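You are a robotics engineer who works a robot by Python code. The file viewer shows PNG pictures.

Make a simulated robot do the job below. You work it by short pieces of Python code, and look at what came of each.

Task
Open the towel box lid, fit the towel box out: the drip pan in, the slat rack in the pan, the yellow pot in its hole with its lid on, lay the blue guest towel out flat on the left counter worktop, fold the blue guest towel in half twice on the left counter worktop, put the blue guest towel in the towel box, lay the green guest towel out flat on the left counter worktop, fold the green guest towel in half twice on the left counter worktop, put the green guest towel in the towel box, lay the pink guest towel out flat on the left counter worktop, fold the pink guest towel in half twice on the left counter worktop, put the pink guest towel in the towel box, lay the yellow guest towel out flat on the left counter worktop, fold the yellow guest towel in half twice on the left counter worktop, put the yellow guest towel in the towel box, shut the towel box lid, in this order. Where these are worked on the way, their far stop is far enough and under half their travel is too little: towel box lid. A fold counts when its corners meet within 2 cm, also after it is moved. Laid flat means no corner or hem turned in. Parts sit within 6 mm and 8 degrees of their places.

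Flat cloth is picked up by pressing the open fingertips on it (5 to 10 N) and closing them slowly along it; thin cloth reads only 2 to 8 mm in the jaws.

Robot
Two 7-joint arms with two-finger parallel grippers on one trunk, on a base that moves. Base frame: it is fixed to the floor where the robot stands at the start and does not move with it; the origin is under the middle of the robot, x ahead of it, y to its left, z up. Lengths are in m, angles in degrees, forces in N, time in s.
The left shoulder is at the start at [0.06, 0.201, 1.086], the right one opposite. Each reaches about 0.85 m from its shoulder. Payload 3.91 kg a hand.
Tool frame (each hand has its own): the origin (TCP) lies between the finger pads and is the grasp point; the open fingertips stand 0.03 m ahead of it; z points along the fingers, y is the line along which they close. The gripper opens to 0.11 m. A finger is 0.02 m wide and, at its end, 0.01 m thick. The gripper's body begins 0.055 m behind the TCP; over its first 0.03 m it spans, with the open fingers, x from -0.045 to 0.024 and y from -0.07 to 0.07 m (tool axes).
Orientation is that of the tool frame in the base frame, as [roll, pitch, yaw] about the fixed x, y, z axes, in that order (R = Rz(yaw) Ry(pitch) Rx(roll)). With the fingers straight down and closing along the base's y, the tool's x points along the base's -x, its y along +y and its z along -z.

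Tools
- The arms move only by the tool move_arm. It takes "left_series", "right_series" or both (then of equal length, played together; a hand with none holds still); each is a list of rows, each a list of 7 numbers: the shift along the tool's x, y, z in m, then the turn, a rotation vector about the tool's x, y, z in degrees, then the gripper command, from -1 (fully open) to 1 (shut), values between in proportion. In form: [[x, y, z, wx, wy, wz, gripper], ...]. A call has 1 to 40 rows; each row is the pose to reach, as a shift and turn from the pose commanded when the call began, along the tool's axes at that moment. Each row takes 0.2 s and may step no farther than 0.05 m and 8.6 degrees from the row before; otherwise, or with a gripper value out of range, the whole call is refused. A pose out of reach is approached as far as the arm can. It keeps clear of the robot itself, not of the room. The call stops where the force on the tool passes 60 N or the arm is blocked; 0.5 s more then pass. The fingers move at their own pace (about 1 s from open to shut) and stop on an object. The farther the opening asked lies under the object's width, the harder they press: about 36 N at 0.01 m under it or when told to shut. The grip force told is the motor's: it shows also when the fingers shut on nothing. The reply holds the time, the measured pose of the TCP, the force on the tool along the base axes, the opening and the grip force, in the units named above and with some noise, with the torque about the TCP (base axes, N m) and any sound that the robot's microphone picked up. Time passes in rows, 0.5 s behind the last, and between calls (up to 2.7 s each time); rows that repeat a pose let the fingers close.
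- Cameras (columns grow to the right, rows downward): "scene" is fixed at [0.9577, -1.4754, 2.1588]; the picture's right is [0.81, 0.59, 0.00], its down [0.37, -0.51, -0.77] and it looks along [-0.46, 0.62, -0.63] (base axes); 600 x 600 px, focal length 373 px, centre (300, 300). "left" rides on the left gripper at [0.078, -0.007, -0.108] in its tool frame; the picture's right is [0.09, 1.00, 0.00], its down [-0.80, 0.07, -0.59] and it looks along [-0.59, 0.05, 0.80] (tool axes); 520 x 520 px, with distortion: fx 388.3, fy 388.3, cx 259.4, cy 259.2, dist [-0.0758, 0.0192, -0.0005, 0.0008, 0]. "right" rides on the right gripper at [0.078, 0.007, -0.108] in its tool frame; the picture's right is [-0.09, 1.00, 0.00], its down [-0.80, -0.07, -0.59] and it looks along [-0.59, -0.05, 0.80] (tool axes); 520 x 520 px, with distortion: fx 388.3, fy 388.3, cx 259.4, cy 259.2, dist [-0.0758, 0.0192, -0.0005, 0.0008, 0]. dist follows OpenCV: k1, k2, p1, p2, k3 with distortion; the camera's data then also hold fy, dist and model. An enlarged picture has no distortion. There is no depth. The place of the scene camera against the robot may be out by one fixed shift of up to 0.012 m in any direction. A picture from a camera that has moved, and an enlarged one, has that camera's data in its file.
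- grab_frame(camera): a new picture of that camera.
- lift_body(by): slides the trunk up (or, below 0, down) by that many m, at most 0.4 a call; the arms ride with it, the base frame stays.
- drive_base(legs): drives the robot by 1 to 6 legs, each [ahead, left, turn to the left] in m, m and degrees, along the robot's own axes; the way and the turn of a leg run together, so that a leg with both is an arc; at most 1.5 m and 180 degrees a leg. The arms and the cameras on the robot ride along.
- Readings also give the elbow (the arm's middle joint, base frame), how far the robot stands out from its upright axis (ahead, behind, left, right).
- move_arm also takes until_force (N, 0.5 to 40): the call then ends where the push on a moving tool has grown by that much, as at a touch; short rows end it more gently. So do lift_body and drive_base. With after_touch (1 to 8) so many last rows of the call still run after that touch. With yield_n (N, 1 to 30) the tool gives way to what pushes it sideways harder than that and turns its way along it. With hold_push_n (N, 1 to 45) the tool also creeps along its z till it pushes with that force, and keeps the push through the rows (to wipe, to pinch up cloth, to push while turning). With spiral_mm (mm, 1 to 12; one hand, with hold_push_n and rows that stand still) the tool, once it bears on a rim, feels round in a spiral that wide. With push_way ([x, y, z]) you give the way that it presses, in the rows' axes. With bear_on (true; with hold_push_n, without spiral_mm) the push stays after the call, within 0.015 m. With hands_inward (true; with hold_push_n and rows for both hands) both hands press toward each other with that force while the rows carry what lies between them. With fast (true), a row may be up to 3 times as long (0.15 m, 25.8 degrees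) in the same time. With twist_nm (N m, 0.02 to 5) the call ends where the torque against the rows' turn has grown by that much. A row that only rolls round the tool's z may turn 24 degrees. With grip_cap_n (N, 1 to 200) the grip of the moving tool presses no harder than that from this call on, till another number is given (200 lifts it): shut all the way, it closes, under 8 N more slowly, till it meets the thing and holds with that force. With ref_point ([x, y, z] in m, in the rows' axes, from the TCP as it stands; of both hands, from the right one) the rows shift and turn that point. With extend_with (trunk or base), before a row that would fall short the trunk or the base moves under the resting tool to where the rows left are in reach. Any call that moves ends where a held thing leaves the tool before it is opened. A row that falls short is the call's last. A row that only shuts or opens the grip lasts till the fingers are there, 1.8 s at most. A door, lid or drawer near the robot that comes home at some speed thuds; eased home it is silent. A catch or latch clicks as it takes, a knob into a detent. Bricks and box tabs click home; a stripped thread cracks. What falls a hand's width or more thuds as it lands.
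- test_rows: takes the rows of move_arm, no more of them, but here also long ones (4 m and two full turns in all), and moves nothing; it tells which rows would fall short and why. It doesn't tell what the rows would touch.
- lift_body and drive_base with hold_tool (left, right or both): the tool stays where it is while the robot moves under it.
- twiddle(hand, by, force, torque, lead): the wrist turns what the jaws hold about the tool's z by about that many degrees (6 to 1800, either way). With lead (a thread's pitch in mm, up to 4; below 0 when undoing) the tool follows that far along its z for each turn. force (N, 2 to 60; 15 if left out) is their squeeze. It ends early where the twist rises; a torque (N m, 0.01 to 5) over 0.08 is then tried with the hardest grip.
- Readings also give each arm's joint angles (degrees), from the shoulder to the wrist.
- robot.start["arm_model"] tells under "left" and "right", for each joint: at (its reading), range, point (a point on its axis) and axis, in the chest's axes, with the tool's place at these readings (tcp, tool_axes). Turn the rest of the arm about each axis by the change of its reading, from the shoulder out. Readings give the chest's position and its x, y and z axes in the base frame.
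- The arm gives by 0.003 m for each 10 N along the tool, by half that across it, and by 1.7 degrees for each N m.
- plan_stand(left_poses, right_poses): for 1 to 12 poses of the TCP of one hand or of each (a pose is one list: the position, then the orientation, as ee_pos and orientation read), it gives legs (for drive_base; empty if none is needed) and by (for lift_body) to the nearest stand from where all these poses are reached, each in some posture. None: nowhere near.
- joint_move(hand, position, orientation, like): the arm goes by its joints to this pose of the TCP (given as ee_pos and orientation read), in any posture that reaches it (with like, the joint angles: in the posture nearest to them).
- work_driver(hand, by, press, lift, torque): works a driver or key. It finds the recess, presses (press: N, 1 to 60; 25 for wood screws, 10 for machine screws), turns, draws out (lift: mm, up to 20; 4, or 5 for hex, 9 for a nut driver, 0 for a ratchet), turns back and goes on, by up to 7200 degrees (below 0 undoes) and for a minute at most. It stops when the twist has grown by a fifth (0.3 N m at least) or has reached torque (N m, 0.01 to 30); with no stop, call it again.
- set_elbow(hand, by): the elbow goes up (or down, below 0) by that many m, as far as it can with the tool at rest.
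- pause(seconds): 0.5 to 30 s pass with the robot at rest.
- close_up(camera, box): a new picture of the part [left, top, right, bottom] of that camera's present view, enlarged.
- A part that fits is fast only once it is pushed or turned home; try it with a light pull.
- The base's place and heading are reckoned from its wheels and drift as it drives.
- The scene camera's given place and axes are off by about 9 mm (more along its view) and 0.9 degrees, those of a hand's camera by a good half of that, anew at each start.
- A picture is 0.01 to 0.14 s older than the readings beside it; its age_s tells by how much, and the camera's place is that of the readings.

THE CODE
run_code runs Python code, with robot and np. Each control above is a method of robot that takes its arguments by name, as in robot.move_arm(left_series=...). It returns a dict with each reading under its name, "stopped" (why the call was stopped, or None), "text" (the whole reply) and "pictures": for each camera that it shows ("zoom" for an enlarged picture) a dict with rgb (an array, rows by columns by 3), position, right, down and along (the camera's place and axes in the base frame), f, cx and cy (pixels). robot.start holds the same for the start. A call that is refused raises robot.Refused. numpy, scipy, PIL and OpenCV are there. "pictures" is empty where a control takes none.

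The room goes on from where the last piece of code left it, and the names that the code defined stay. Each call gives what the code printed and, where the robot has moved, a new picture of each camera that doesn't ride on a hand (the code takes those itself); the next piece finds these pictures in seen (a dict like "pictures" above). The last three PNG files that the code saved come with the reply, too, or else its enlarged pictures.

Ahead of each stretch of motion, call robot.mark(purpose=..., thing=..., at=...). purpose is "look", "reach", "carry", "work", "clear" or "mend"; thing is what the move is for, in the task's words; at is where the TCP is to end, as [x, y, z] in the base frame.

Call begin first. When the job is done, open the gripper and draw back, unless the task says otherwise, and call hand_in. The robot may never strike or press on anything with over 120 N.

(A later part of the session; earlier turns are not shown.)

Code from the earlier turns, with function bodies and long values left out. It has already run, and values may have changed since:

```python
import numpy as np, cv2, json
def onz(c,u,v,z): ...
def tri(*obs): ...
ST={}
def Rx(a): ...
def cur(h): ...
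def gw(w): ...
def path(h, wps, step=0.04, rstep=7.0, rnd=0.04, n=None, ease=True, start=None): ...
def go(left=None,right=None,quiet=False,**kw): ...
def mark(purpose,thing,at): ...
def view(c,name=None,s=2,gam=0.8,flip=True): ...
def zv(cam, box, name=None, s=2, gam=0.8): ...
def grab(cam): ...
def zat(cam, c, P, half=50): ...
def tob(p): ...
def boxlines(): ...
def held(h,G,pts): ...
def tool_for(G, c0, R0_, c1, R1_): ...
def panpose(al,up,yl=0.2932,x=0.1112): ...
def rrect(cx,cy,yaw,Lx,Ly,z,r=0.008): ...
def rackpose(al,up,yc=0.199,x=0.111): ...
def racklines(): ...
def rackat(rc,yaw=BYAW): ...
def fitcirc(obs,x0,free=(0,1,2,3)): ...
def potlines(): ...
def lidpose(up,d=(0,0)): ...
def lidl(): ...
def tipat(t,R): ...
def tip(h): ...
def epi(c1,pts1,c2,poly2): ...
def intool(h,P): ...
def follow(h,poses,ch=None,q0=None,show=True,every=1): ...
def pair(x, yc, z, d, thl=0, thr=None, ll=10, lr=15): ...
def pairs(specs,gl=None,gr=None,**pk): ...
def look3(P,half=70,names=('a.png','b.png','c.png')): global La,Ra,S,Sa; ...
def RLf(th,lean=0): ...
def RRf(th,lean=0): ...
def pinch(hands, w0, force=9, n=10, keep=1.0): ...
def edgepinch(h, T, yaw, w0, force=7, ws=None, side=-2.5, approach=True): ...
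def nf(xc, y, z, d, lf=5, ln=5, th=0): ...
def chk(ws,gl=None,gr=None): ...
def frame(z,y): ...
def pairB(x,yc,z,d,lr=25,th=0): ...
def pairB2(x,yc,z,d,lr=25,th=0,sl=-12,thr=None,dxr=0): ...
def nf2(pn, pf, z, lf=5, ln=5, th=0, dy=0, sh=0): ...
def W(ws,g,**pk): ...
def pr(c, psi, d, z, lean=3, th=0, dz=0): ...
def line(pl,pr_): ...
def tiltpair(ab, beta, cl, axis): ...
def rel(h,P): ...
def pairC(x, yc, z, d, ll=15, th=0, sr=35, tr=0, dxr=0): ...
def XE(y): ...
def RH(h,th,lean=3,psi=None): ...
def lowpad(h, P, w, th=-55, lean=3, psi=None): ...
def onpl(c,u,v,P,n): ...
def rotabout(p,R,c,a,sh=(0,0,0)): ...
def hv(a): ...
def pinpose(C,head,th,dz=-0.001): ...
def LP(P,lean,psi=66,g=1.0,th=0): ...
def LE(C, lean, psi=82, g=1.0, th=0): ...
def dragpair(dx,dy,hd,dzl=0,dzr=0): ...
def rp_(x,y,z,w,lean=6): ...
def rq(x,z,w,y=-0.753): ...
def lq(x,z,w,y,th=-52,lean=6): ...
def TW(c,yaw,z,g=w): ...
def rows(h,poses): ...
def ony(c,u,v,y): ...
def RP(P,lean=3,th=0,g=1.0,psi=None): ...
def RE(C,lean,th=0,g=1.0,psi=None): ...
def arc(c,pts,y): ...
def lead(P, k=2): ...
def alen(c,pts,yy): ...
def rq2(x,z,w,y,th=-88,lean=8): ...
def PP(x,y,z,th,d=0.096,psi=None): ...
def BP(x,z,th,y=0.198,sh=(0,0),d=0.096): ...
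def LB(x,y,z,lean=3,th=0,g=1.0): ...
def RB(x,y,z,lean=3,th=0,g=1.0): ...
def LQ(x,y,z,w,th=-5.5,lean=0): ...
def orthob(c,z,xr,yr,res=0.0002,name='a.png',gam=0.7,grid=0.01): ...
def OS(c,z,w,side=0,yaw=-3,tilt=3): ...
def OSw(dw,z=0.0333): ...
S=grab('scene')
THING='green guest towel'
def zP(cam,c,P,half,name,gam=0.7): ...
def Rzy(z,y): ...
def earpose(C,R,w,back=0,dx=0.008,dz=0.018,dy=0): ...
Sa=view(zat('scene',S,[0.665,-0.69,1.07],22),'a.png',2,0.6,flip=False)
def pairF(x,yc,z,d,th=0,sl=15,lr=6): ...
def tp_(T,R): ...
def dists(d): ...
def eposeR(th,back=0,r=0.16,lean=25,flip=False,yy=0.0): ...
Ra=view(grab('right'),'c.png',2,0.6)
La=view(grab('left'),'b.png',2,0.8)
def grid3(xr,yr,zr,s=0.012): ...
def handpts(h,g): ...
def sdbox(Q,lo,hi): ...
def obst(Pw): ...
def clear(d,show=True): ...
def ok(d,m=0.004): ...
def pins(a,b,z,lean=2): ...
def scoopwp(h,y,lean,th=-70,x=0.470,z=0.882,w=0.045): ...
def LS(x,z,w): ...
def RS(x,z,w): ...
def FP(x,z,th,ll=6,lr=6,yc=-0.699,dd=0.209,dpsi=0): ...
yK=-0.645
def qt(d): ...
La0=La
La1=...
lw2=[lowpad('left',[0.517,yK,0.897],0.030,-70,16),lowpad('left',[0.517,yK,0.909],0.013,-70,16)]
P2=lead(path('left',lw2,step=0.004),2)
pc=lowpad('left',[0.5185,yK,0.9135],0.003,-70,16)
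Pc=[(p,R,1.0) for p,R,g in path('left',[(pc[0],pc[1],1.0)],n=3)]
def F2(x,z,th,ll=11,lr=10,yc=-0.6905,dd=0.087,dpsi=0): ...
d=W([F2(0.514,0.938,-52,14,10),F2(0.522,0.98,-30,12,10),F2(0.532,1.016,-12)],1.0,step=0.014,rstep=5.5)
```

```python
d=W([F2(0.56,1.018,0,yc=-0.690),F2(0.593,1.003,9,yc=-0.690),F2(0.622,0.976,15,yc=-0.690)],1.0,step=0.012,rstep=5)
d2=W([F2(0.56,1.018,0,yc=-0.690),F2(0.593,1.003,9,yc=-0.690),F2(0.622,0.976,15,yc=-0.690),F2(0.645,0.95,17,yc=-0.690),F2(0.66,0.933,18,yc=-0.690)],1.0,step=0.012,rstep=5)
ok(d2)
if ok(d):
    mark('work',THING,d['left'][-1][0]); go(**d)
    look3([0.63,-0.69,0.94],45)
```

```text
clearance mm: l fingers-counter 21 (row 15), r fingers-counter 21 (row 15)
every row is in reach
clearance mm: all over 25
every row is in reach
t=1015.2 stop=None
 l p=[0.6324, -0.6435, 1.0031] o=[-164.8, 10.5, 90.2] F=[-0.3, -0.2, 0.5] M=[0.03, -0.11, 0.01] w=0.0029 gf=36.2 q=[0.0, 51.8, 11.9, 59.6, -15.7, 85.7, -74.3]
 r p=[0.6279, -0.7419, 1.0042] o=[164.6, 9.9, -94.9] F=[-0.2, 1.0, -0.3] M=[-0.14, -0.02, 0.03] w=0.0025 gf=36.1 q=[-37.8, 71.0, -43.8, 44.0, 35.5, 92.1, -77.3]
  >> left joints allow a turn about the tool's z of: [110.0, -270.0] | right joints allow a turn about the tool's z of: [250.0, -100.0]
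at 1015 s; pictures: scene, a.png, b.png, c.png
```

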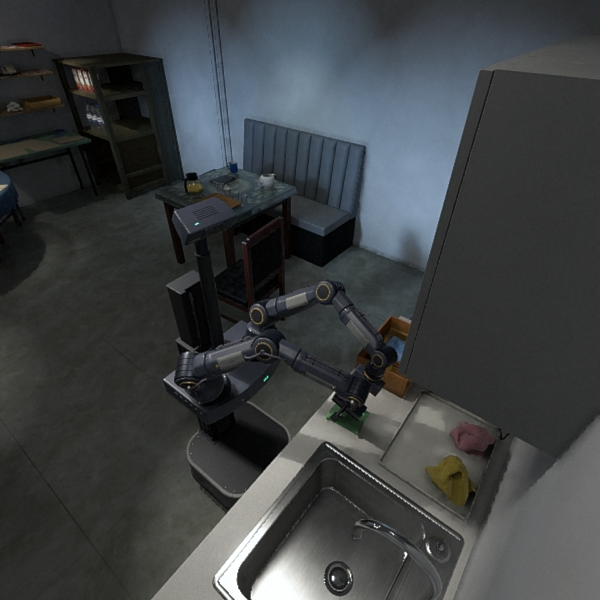

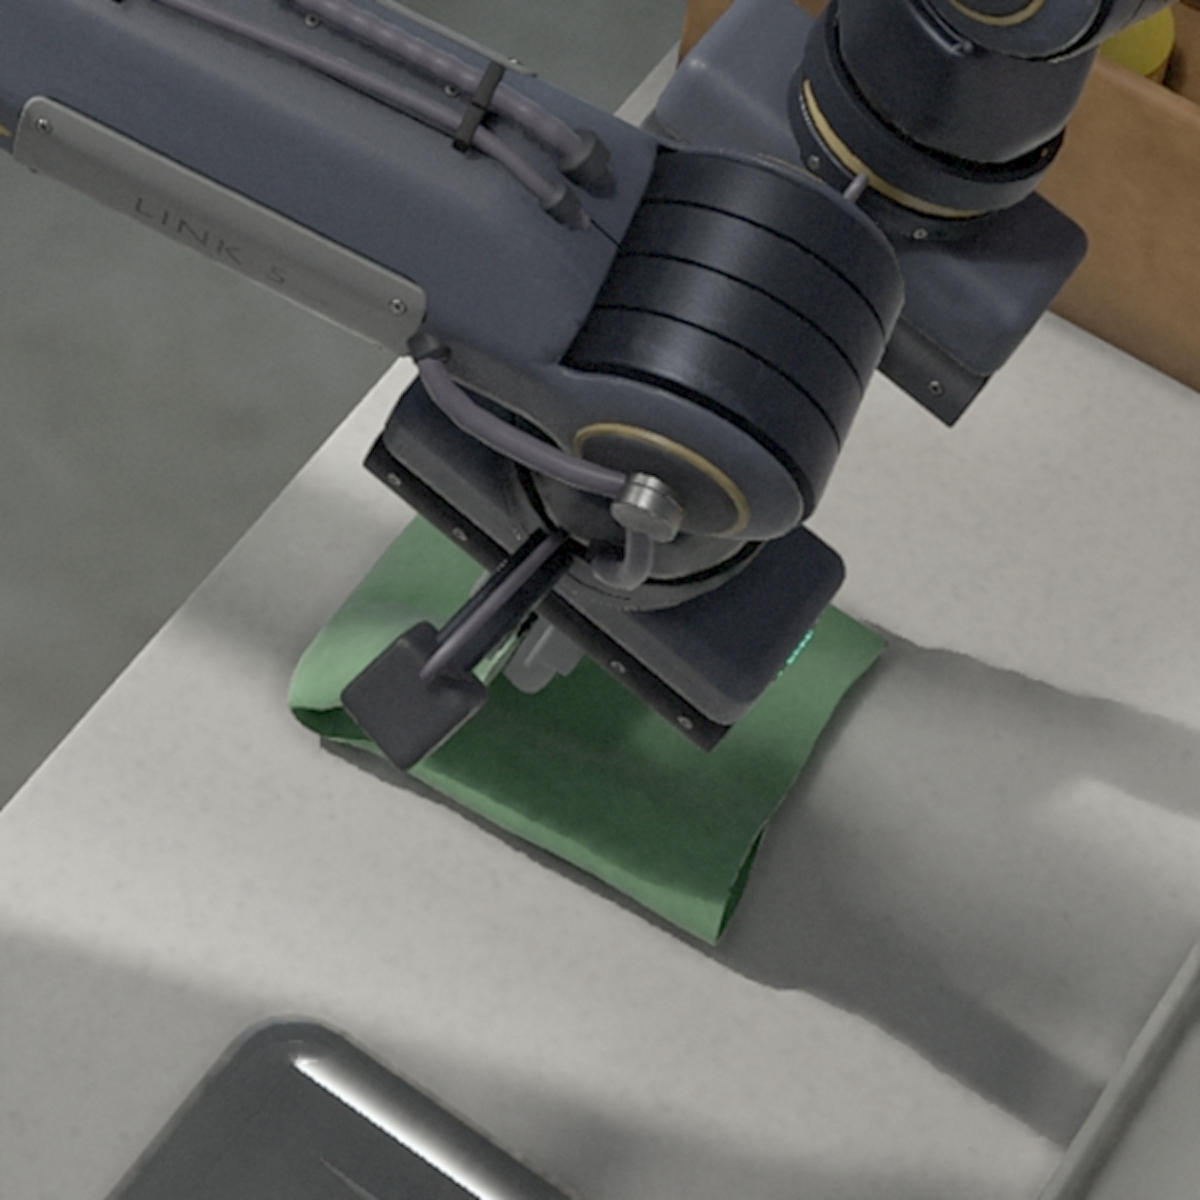

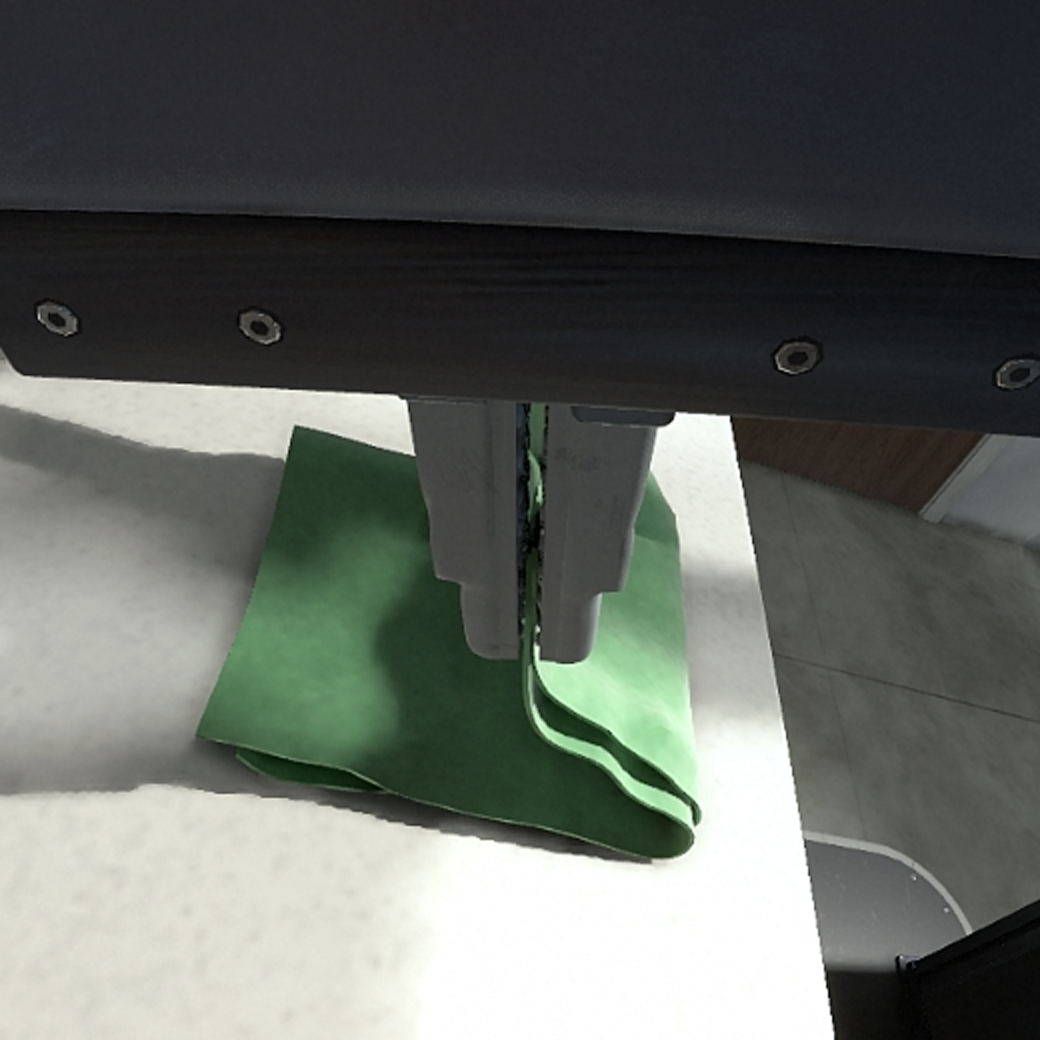

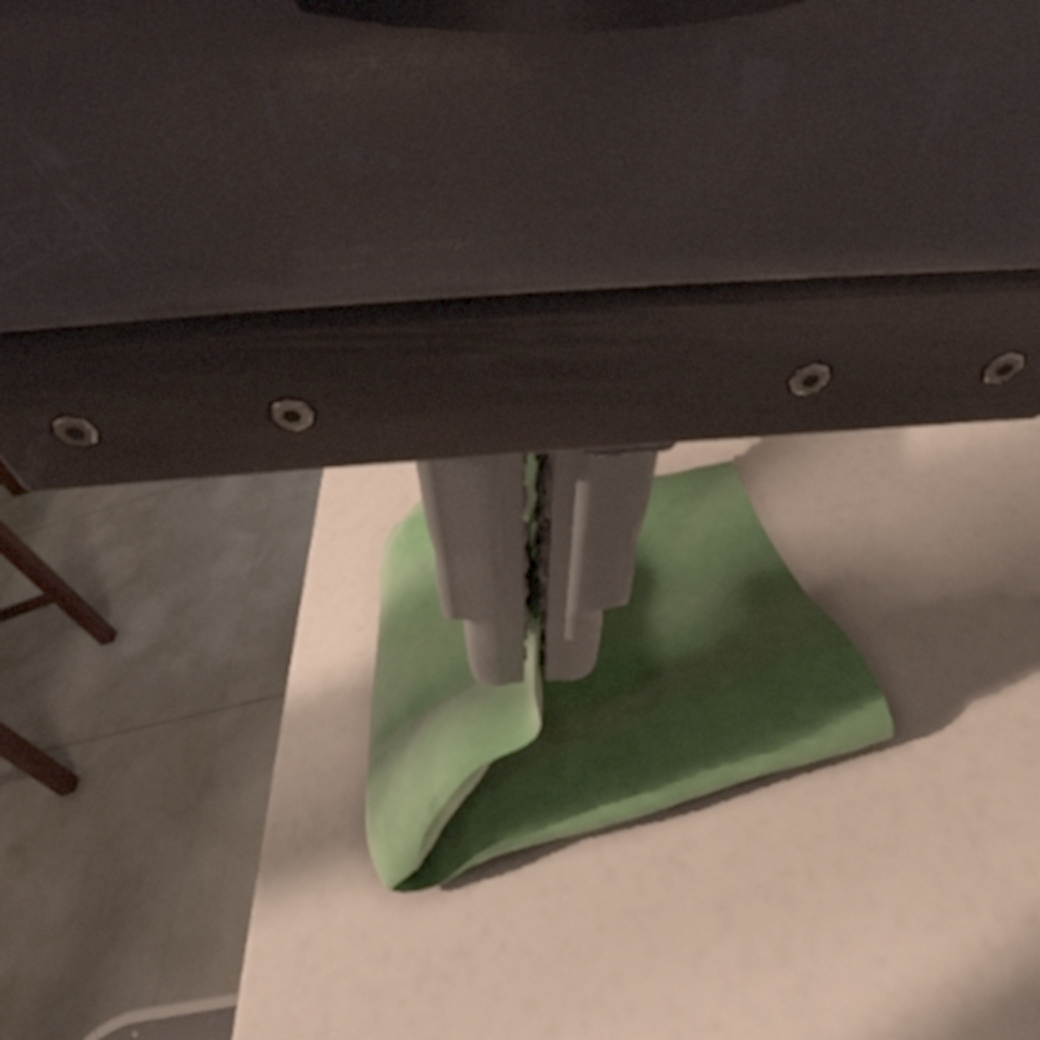

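```python
print('C',tri((La,197,736),(Ra,734,462)))
print('Ffar',tri((La,296,427),(Ra,893,735)))
print('D',onz(La,236,755,0.913))
print('bend L',ony(La,695,842,-0.633),ony(La,700,815,-0.636),'R',ony(Ra,392,887,-0.749))
print(tip('left'),tip('right'))
print('left inner',alen(La,[(528,660),(528,700),(540,735),(600,767),(630,793),(680,816),(694,840),(680,857),(640,858),(540,828),(400,794),(350,771),(280,756),(197,736)],-0.636))
```

```text
C (array([ 0.6905, -0.6401,  0.9175]), [0.0007, 0.0007])
Ffar (array([ 0.6938, -0.7514,  0.9232]), [0.0005, 0.0005])
D [ 0.6803 -0.6394  0.913 ]
bend L [ 0.5654 -0.633   0.9217] [ 0.5677 -0.636   0.9302] R [ 0.5608 -0.749   0.9068]
[ 0.6246 -0.6488  0.9746] [ 0.6204 -0.7363  0.9757]
left inner (np.float64(0.23418375633530658), np.float64(0.08159569535016559), array([0.6261, 0.9779]), array([0.6883, 0.9252]))
at 1015 s; pictures: none, as the robot has not moved
```

```python
d=W([F2(0.646,0.952,17,yc=-0.6898,dpsi=3),F2(0.663,0.934,18,yc=-0.6898,dpsi=5)],1.0,step=0.009,rstep=5)
if ok(d):
    go(**d)
    print(tip('left'),tip('right'))
    La=view(grab('left'),'b.png',2,0.9); Ra=view(grab('right'),'c.png',2,0.6)
    Lz=zv('left',(300,520,900,1040),'a.png',2,0.8)
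```

```text
clearance mm: l fingers-counter 22 (row 8), r fingers-counter 22 (row 8)
right hand would fall short: row 8, 9 (row 8: joint 4 at its end (1 is at the shoulder); short by 0.004 m and 0.0 degrees; no clear posture reaches the last pose from here; it does with the base 0.1 m ahead and 0.0 to the left; it does with the tool turned by [0.0, -30.0, -5.0] degrees about the base axes; with extend_with the robot looks for a place from which the rows are in reach)
at 1015 s; pictures: scene
```

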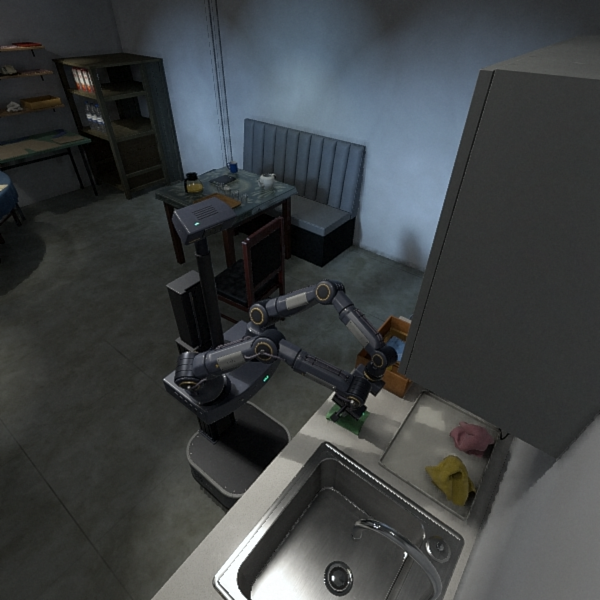

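```python
d=W([F2(0.646,0.952,15,yc=-0.6898,dpsi=3),F2(0.663,0.934,15,yc=-0.6898,dpsi=5)],1.0,step=0.009,rstep=5)
if ok(d):
    go(**d)
    print(tip('left'),tip('right'))
    La=view(grab('left'),'b.png',2,0.9); Ra=view(grab('right'),'c.png',2,0.6)
    Lz=zv('left',(300,520,900,1040),'a.png',2,0.8)
```

```text
clearance mm: l fingers-counter 22 (row 8), r fingers-counter 22 (row 8)
every row is in reach
t=1018.0 stop=None
 l p=[0.6693, -0.6441, 0.9618] o=[-164.9, 10.6, 95.2] F=[-0.2, 0.1, 0.5] M=[0.0, -0.07, 0.01] w=0.0029 gf=35.8 q=[0.8, 60.4, 10.6, 49.7, -15.3, 85.1, -72.7]
 r p=[0.6728, -0.7426, 0.9627] o=[164.6, 9.6, -90.2] F=[0.0, 0.9, 0.0] M=[-0.12, -0.01, 0.01] w=0.0025 gf=36.9 q=[-26.4, 84.4, -41.3, 17.1, 35.2, 100.7, -75.6]
  >> left joints allow a turn about the tool's z of: [110.0, -270.0] | right joints allow a turn about the tool's z of: [250.0, -100.0]
[ 0.662  -0.6501  0.9333] [ 0.6649 -0.7377  0.9342]
at 1018 s; pictures: scene, b.png, c.png, a.png
```

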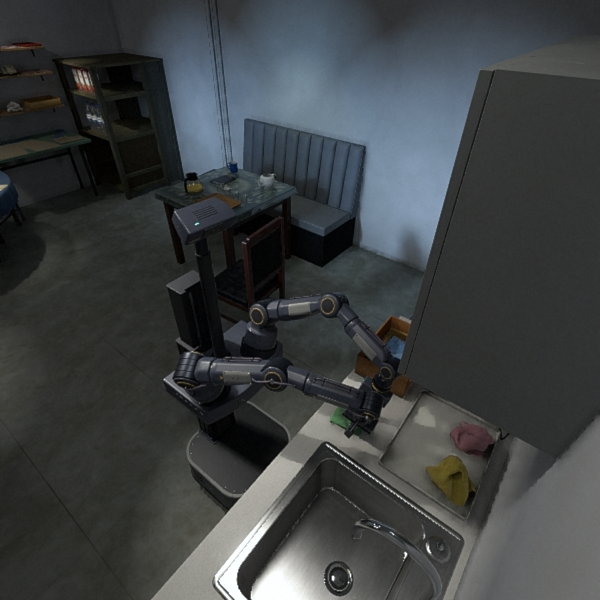

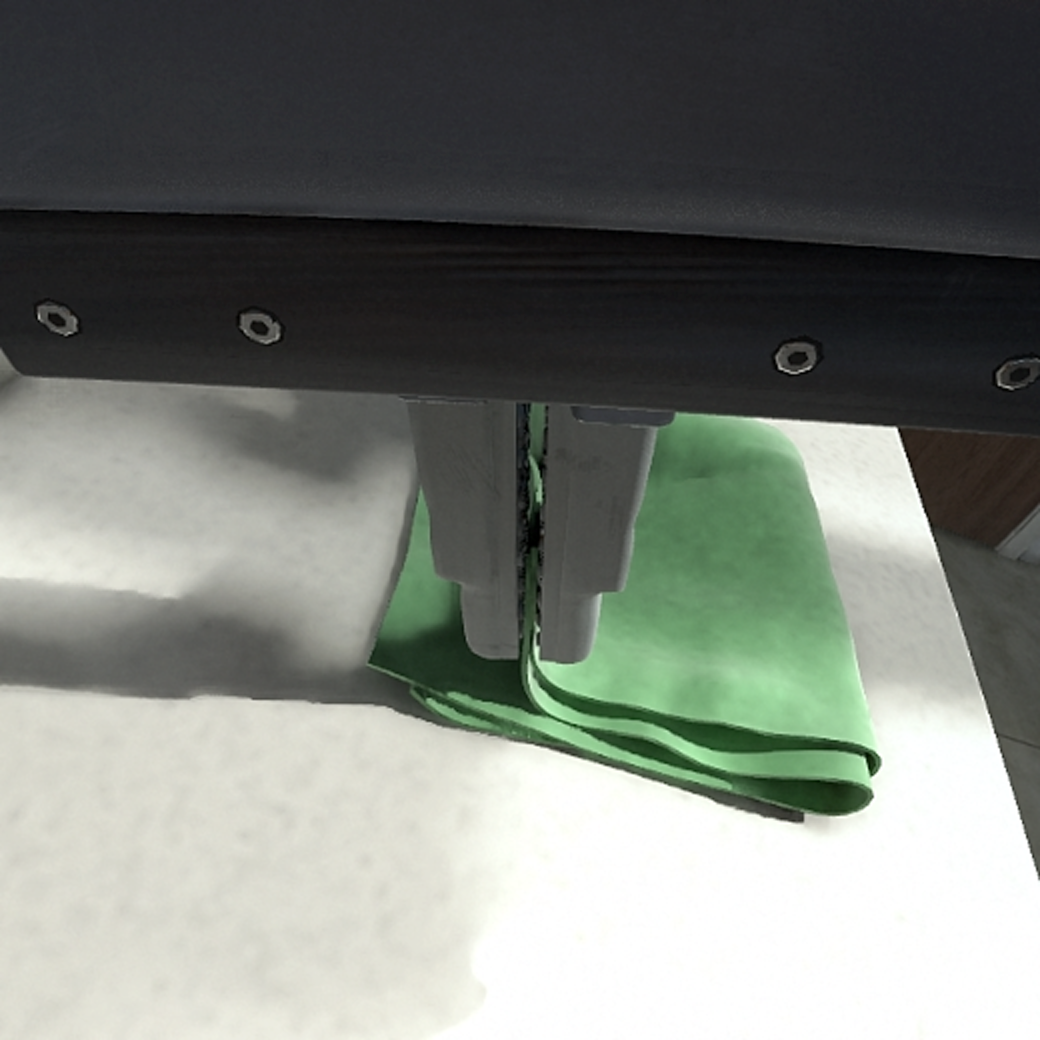

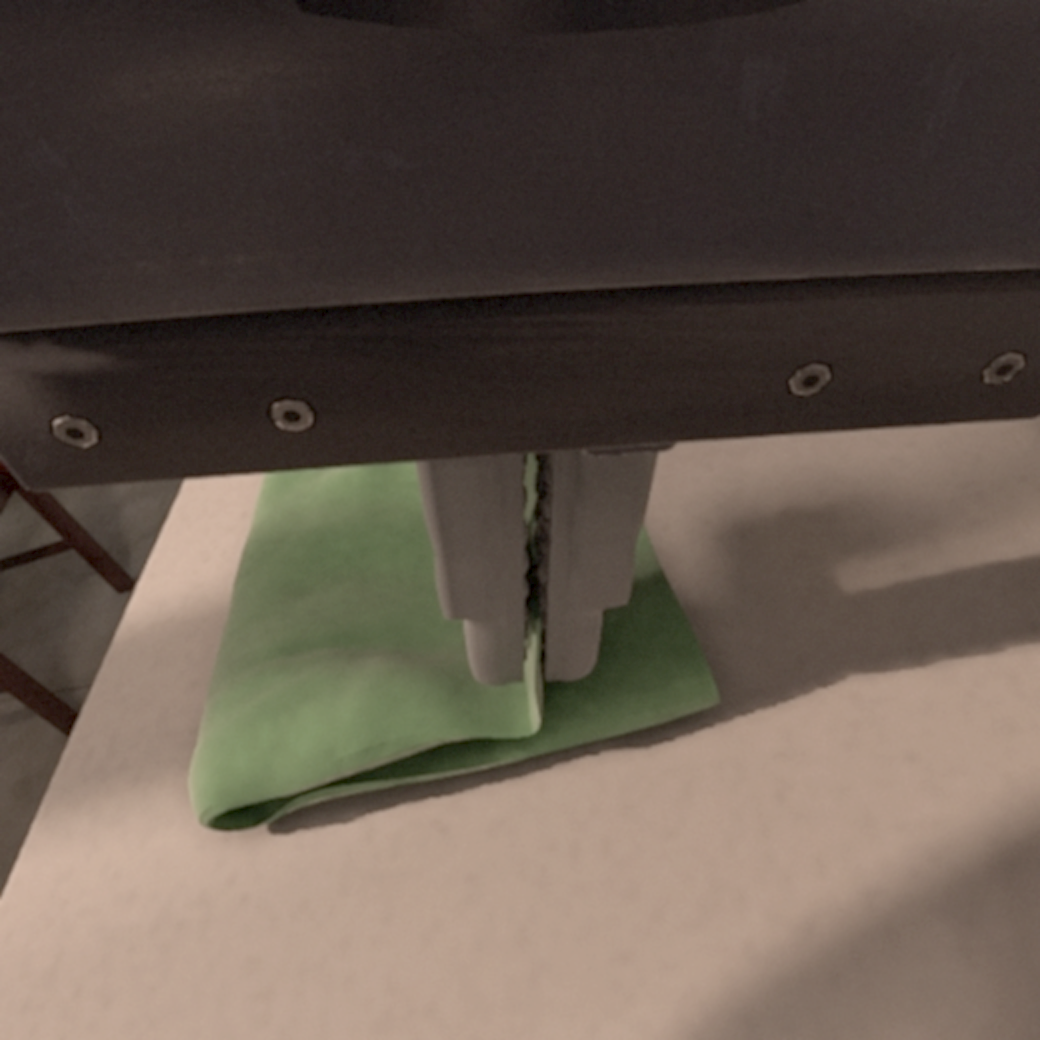

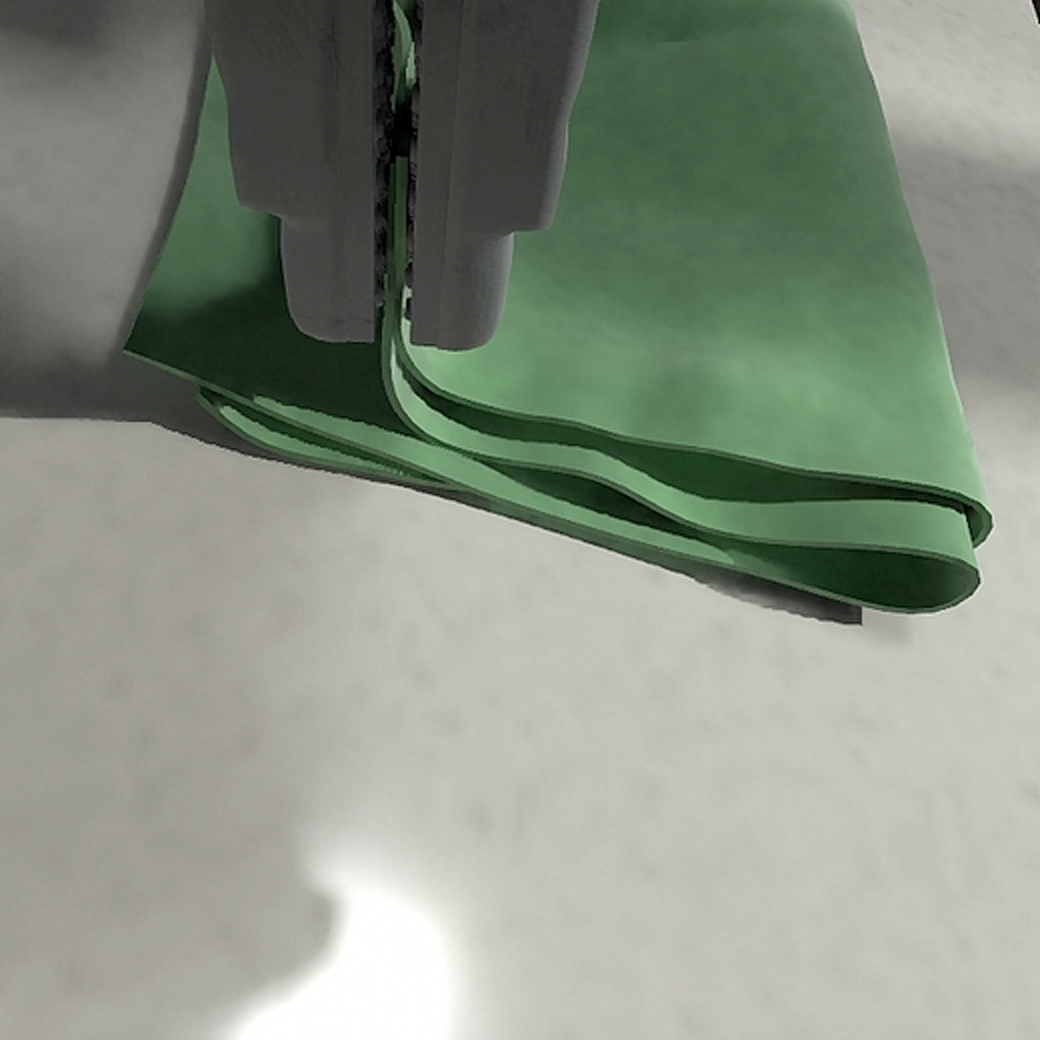

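```python
for yy in (-0.637,-0.640):
    L_,ch,q0,q1=alen(La,[(533,550),(530,620),(525,670),(530,700),(555,718),(590,727)],yy)
    print('left',yy,round(L_,4),q0,q1,'land',q1[0]+L_,'C',ony(La,369,662,yy),'D',ony(La,410,690,yy))
for yy in (-0.749,-0.752):
    L_,ch,q0,q1=alen(Ra,[(533,618),(538,680),(540,720),(530,735),(480,738),(450,743)],yy)
    print('right',yy,round(L_,4),q0,q1,'land',q1[0]+L_,'F',ony(Ra,719,703,yy))
```

```text
left -0.637 0.0574 [0.6699 0.9649] [0.6443 0.9207] land 0.7016089518140884 C [ 0.6913 -0.637   0.9222] D [ 0.6818 -0.637   0.9166]
left -0.64 0.0593 [0.6694 0.962 ] [0.6429 0.9163] land 0.7021355187096432 C [ 0.6915 -0.64    0.9179] D [ 0.6817 -0.64    0.912 ]
right -0.749 0.0577 [0.6713 0.9557] [0.6429 0.9204] land 0.7006271252510594 F [ 0.7003 -0.749   0.9152]
right -0.752 0.0557 [0.6722 0.9594] [0.6448 0.9253] land 0.7004467046391748 F [ 0.7002 -0.752   0.9203]
at 1018 s; pictures: none, as the robot has not moved
```

```python
g=gw(0.027)
hold={h:[cur(h)+(g,)]*4 for h in ('left','right')}
d=W([F2(0.664,0.965,13,yc=-0.6898,dpsi=5),F2(0.655,0.995,6,yc=-0.6898,dpsi=3,dd=0.095),F2(0.64,1.02,0,yc=-0.6898,dd=0.11)],g,step=0.014)
d={h:hold[h]+[(p,R,g) for p,R,_ in d[h]] for h in d}
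if ok(d):
    mark('clear',THING,d['left'][-1][0]); go(**d)
    look3([0.63,-0.69,0.92],45)
```

```text
clearance mm: l fingers-counter 19 (row 0), r fingers-counter 19 (row 0)
every row is in reach
t=1021.6 stop=None
 l p=[0.6432, -0.6317, 1.0477] o=[-179.9, 11.2, 87.3] F=[-0.1, 0.1, 0.5] M=[0.0, -0.03, 0.02] w=0.0266 gf=0.1 q=[0.4, 41.3, 12.6, 68.7, -17.9, 73.1, -75.6]
 r p=[0.6374, -0.754, 1.0499] o=[179.6, 10.0, -92.4] F=[0.5, 0.7, -0.1] M=[-0.11, 0.08, -0.01] w=0.0266 gf=0.1 q=[-45.8, 62.2, -48.7, 56.1, 32.9, 78.4, -81.7]
  >> left joints allow a turn about the tool's z of: [110.0, -280.0] | right joints allow a turn about the tool's z of: [260.0, -100.0]
at 1022 s; pictures: scene, a.png, b.png, c.png
```

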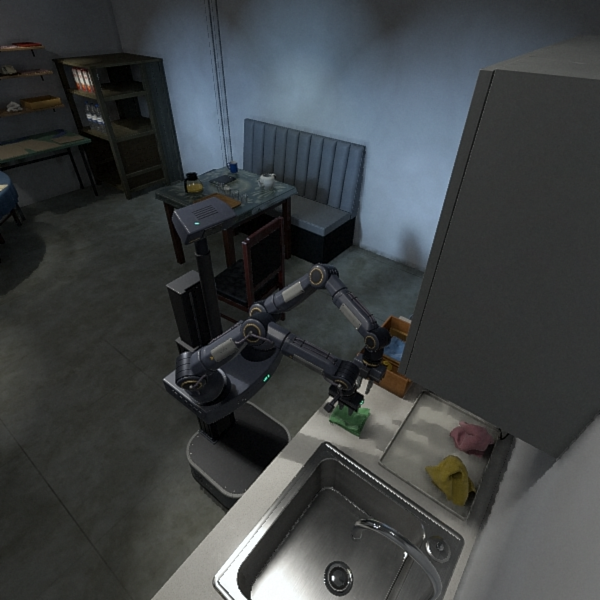

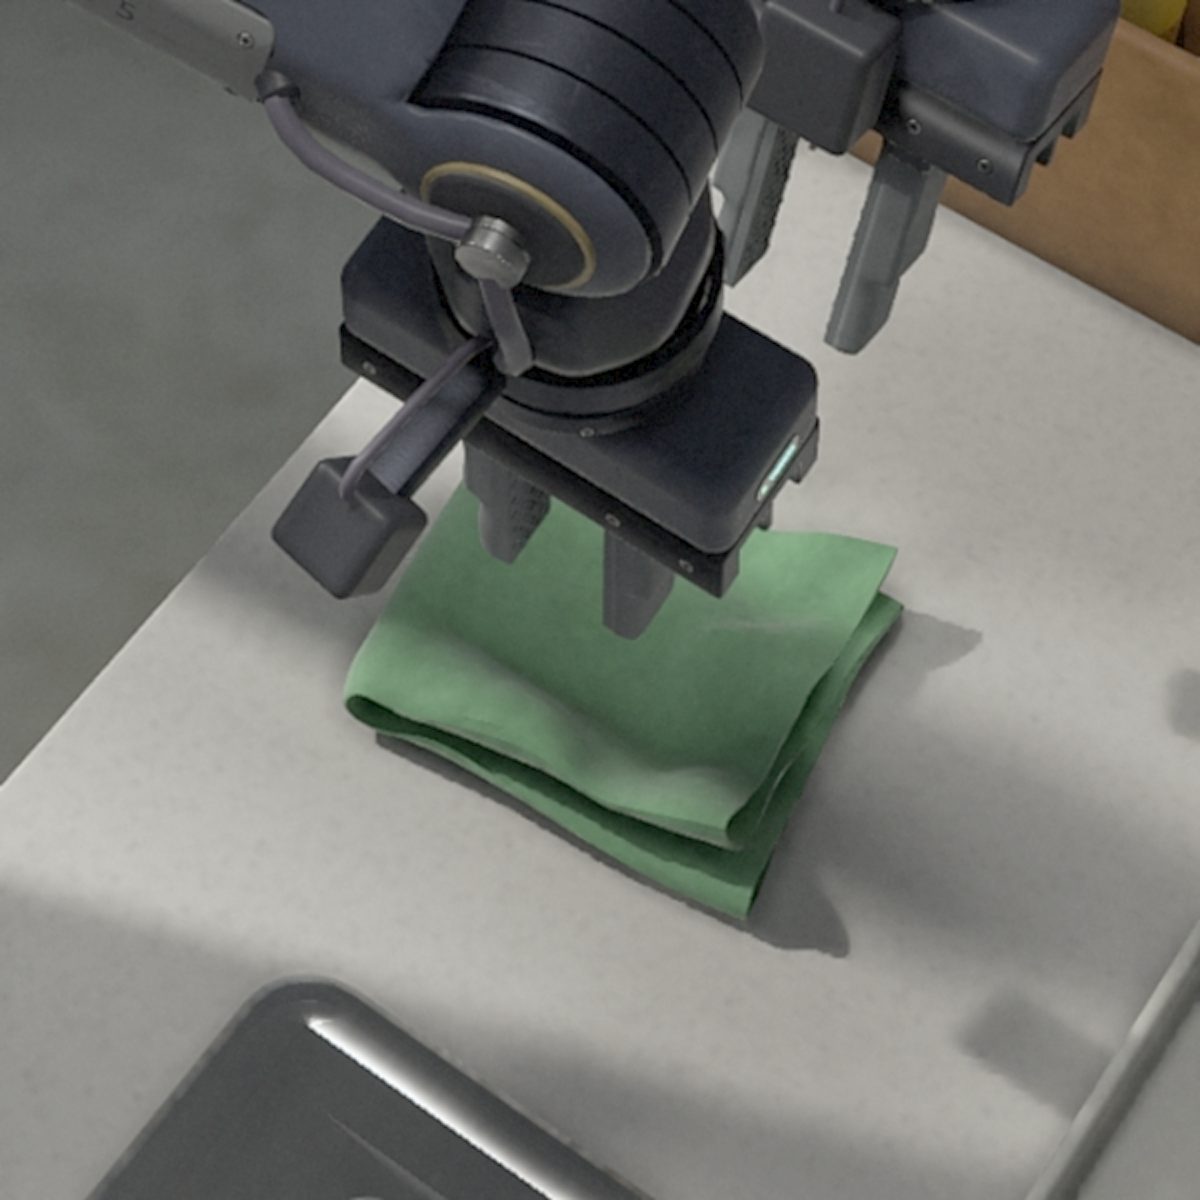

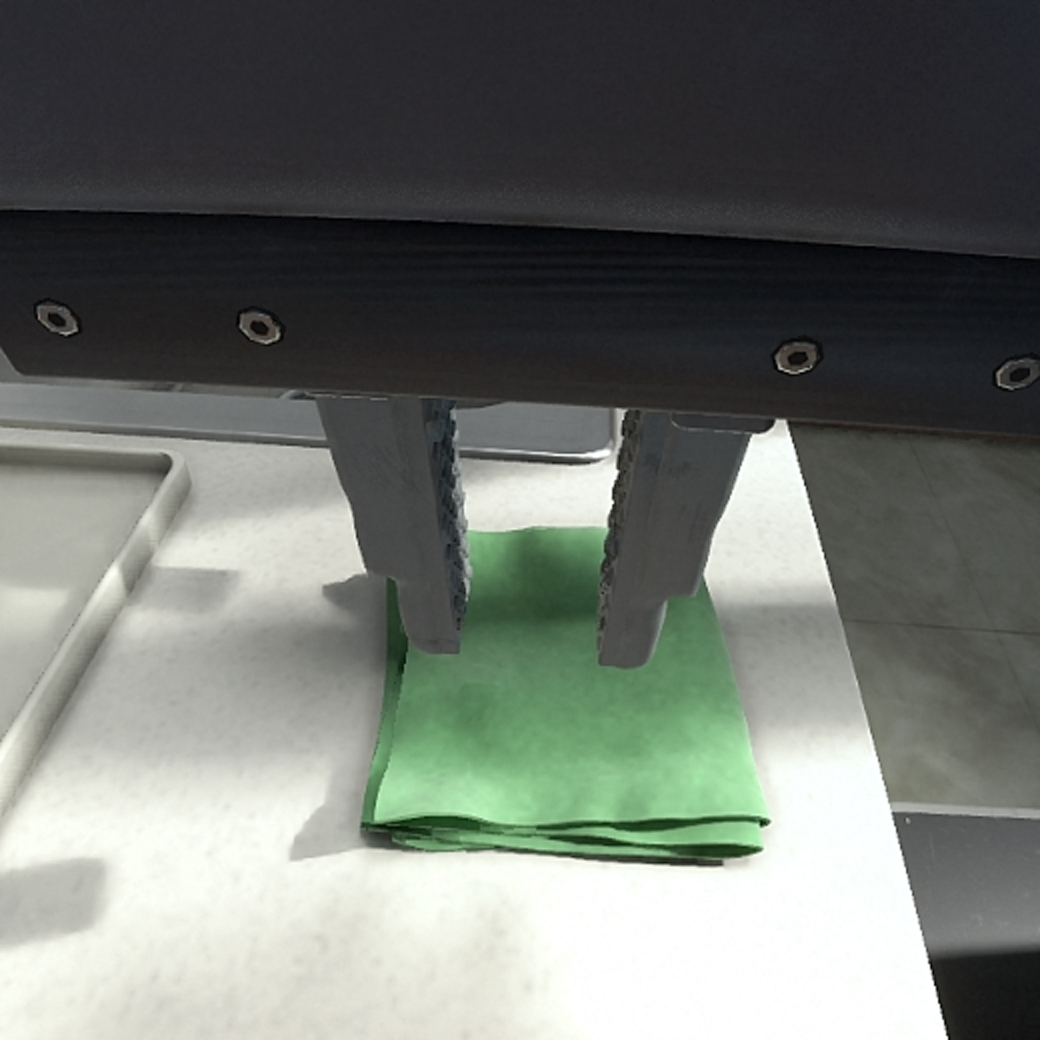

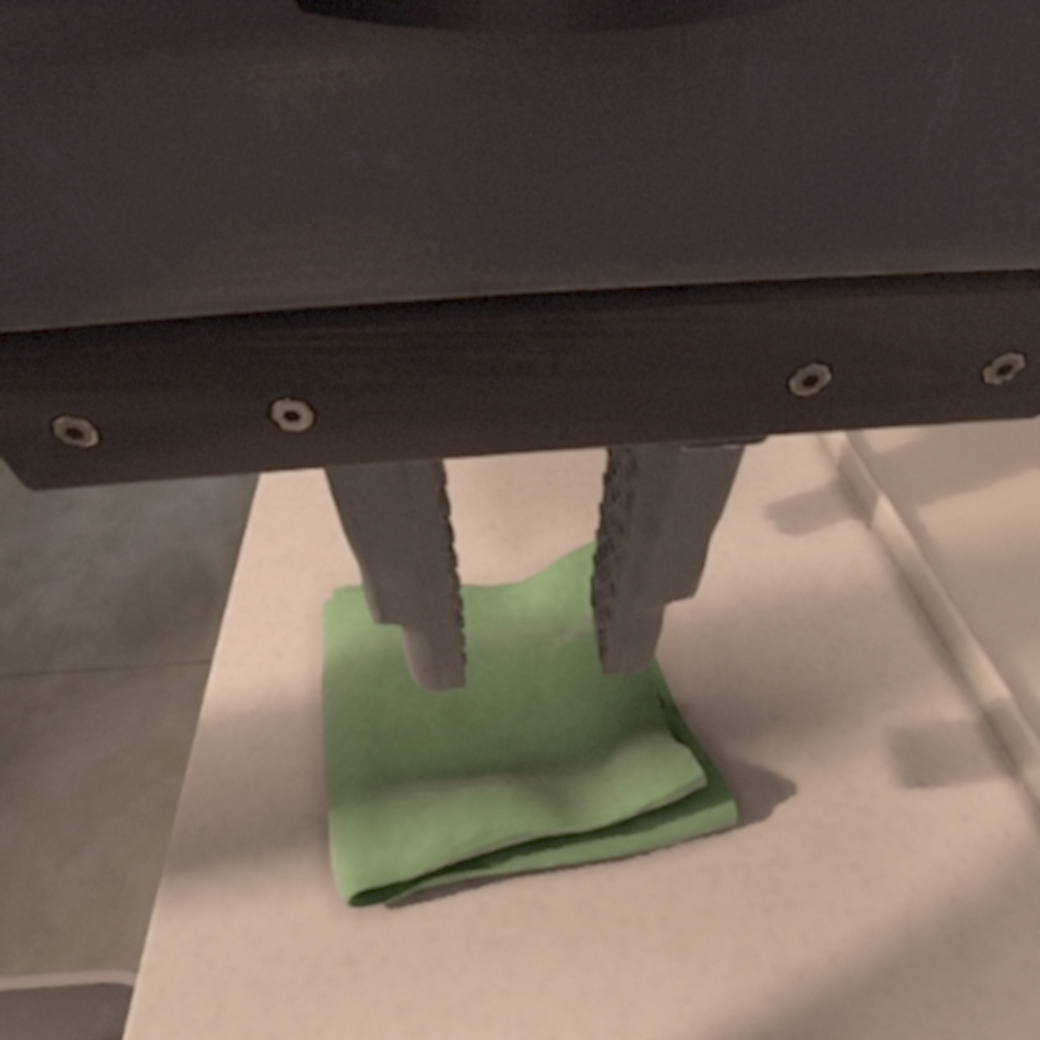

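```python
Lz=zv('left',(320,720,560,960),'b.png',2,0.9)
Sz=view(zat('scene',S,[0.685,-0.645,0.925],16),'a.png',2,0.6,flip=False)
Rz1=zv('right',(560,660,820,920),'c.png',2,0.6)
print('A',tri((La,374,819),(Sa,897,548)))
print('C',tri((La,361,827),(Sa,903,607)))
print('Ftop',tri((Ra,707,783),(Sa,728,835)),'Fbot',tri((Ra,737,822),(Sa,747,917)))
```

```text
A (array([ 0.6884, -0.6341,  0.9303]), [0.0038, 0.0038])
C (array([ 0.6953, -0.6392,  0.9135]), [0.0039, 0.0039])
Ftop (array([ 0.6952, -0.7349,  0.9187]), [0.0008, 0.0008]) Fbot (array([ 0.7072, -0.7405,  0.8975]), [0.0003, 0.0003])
at 1022 s; pictures: b.png, a.png, c.png
```

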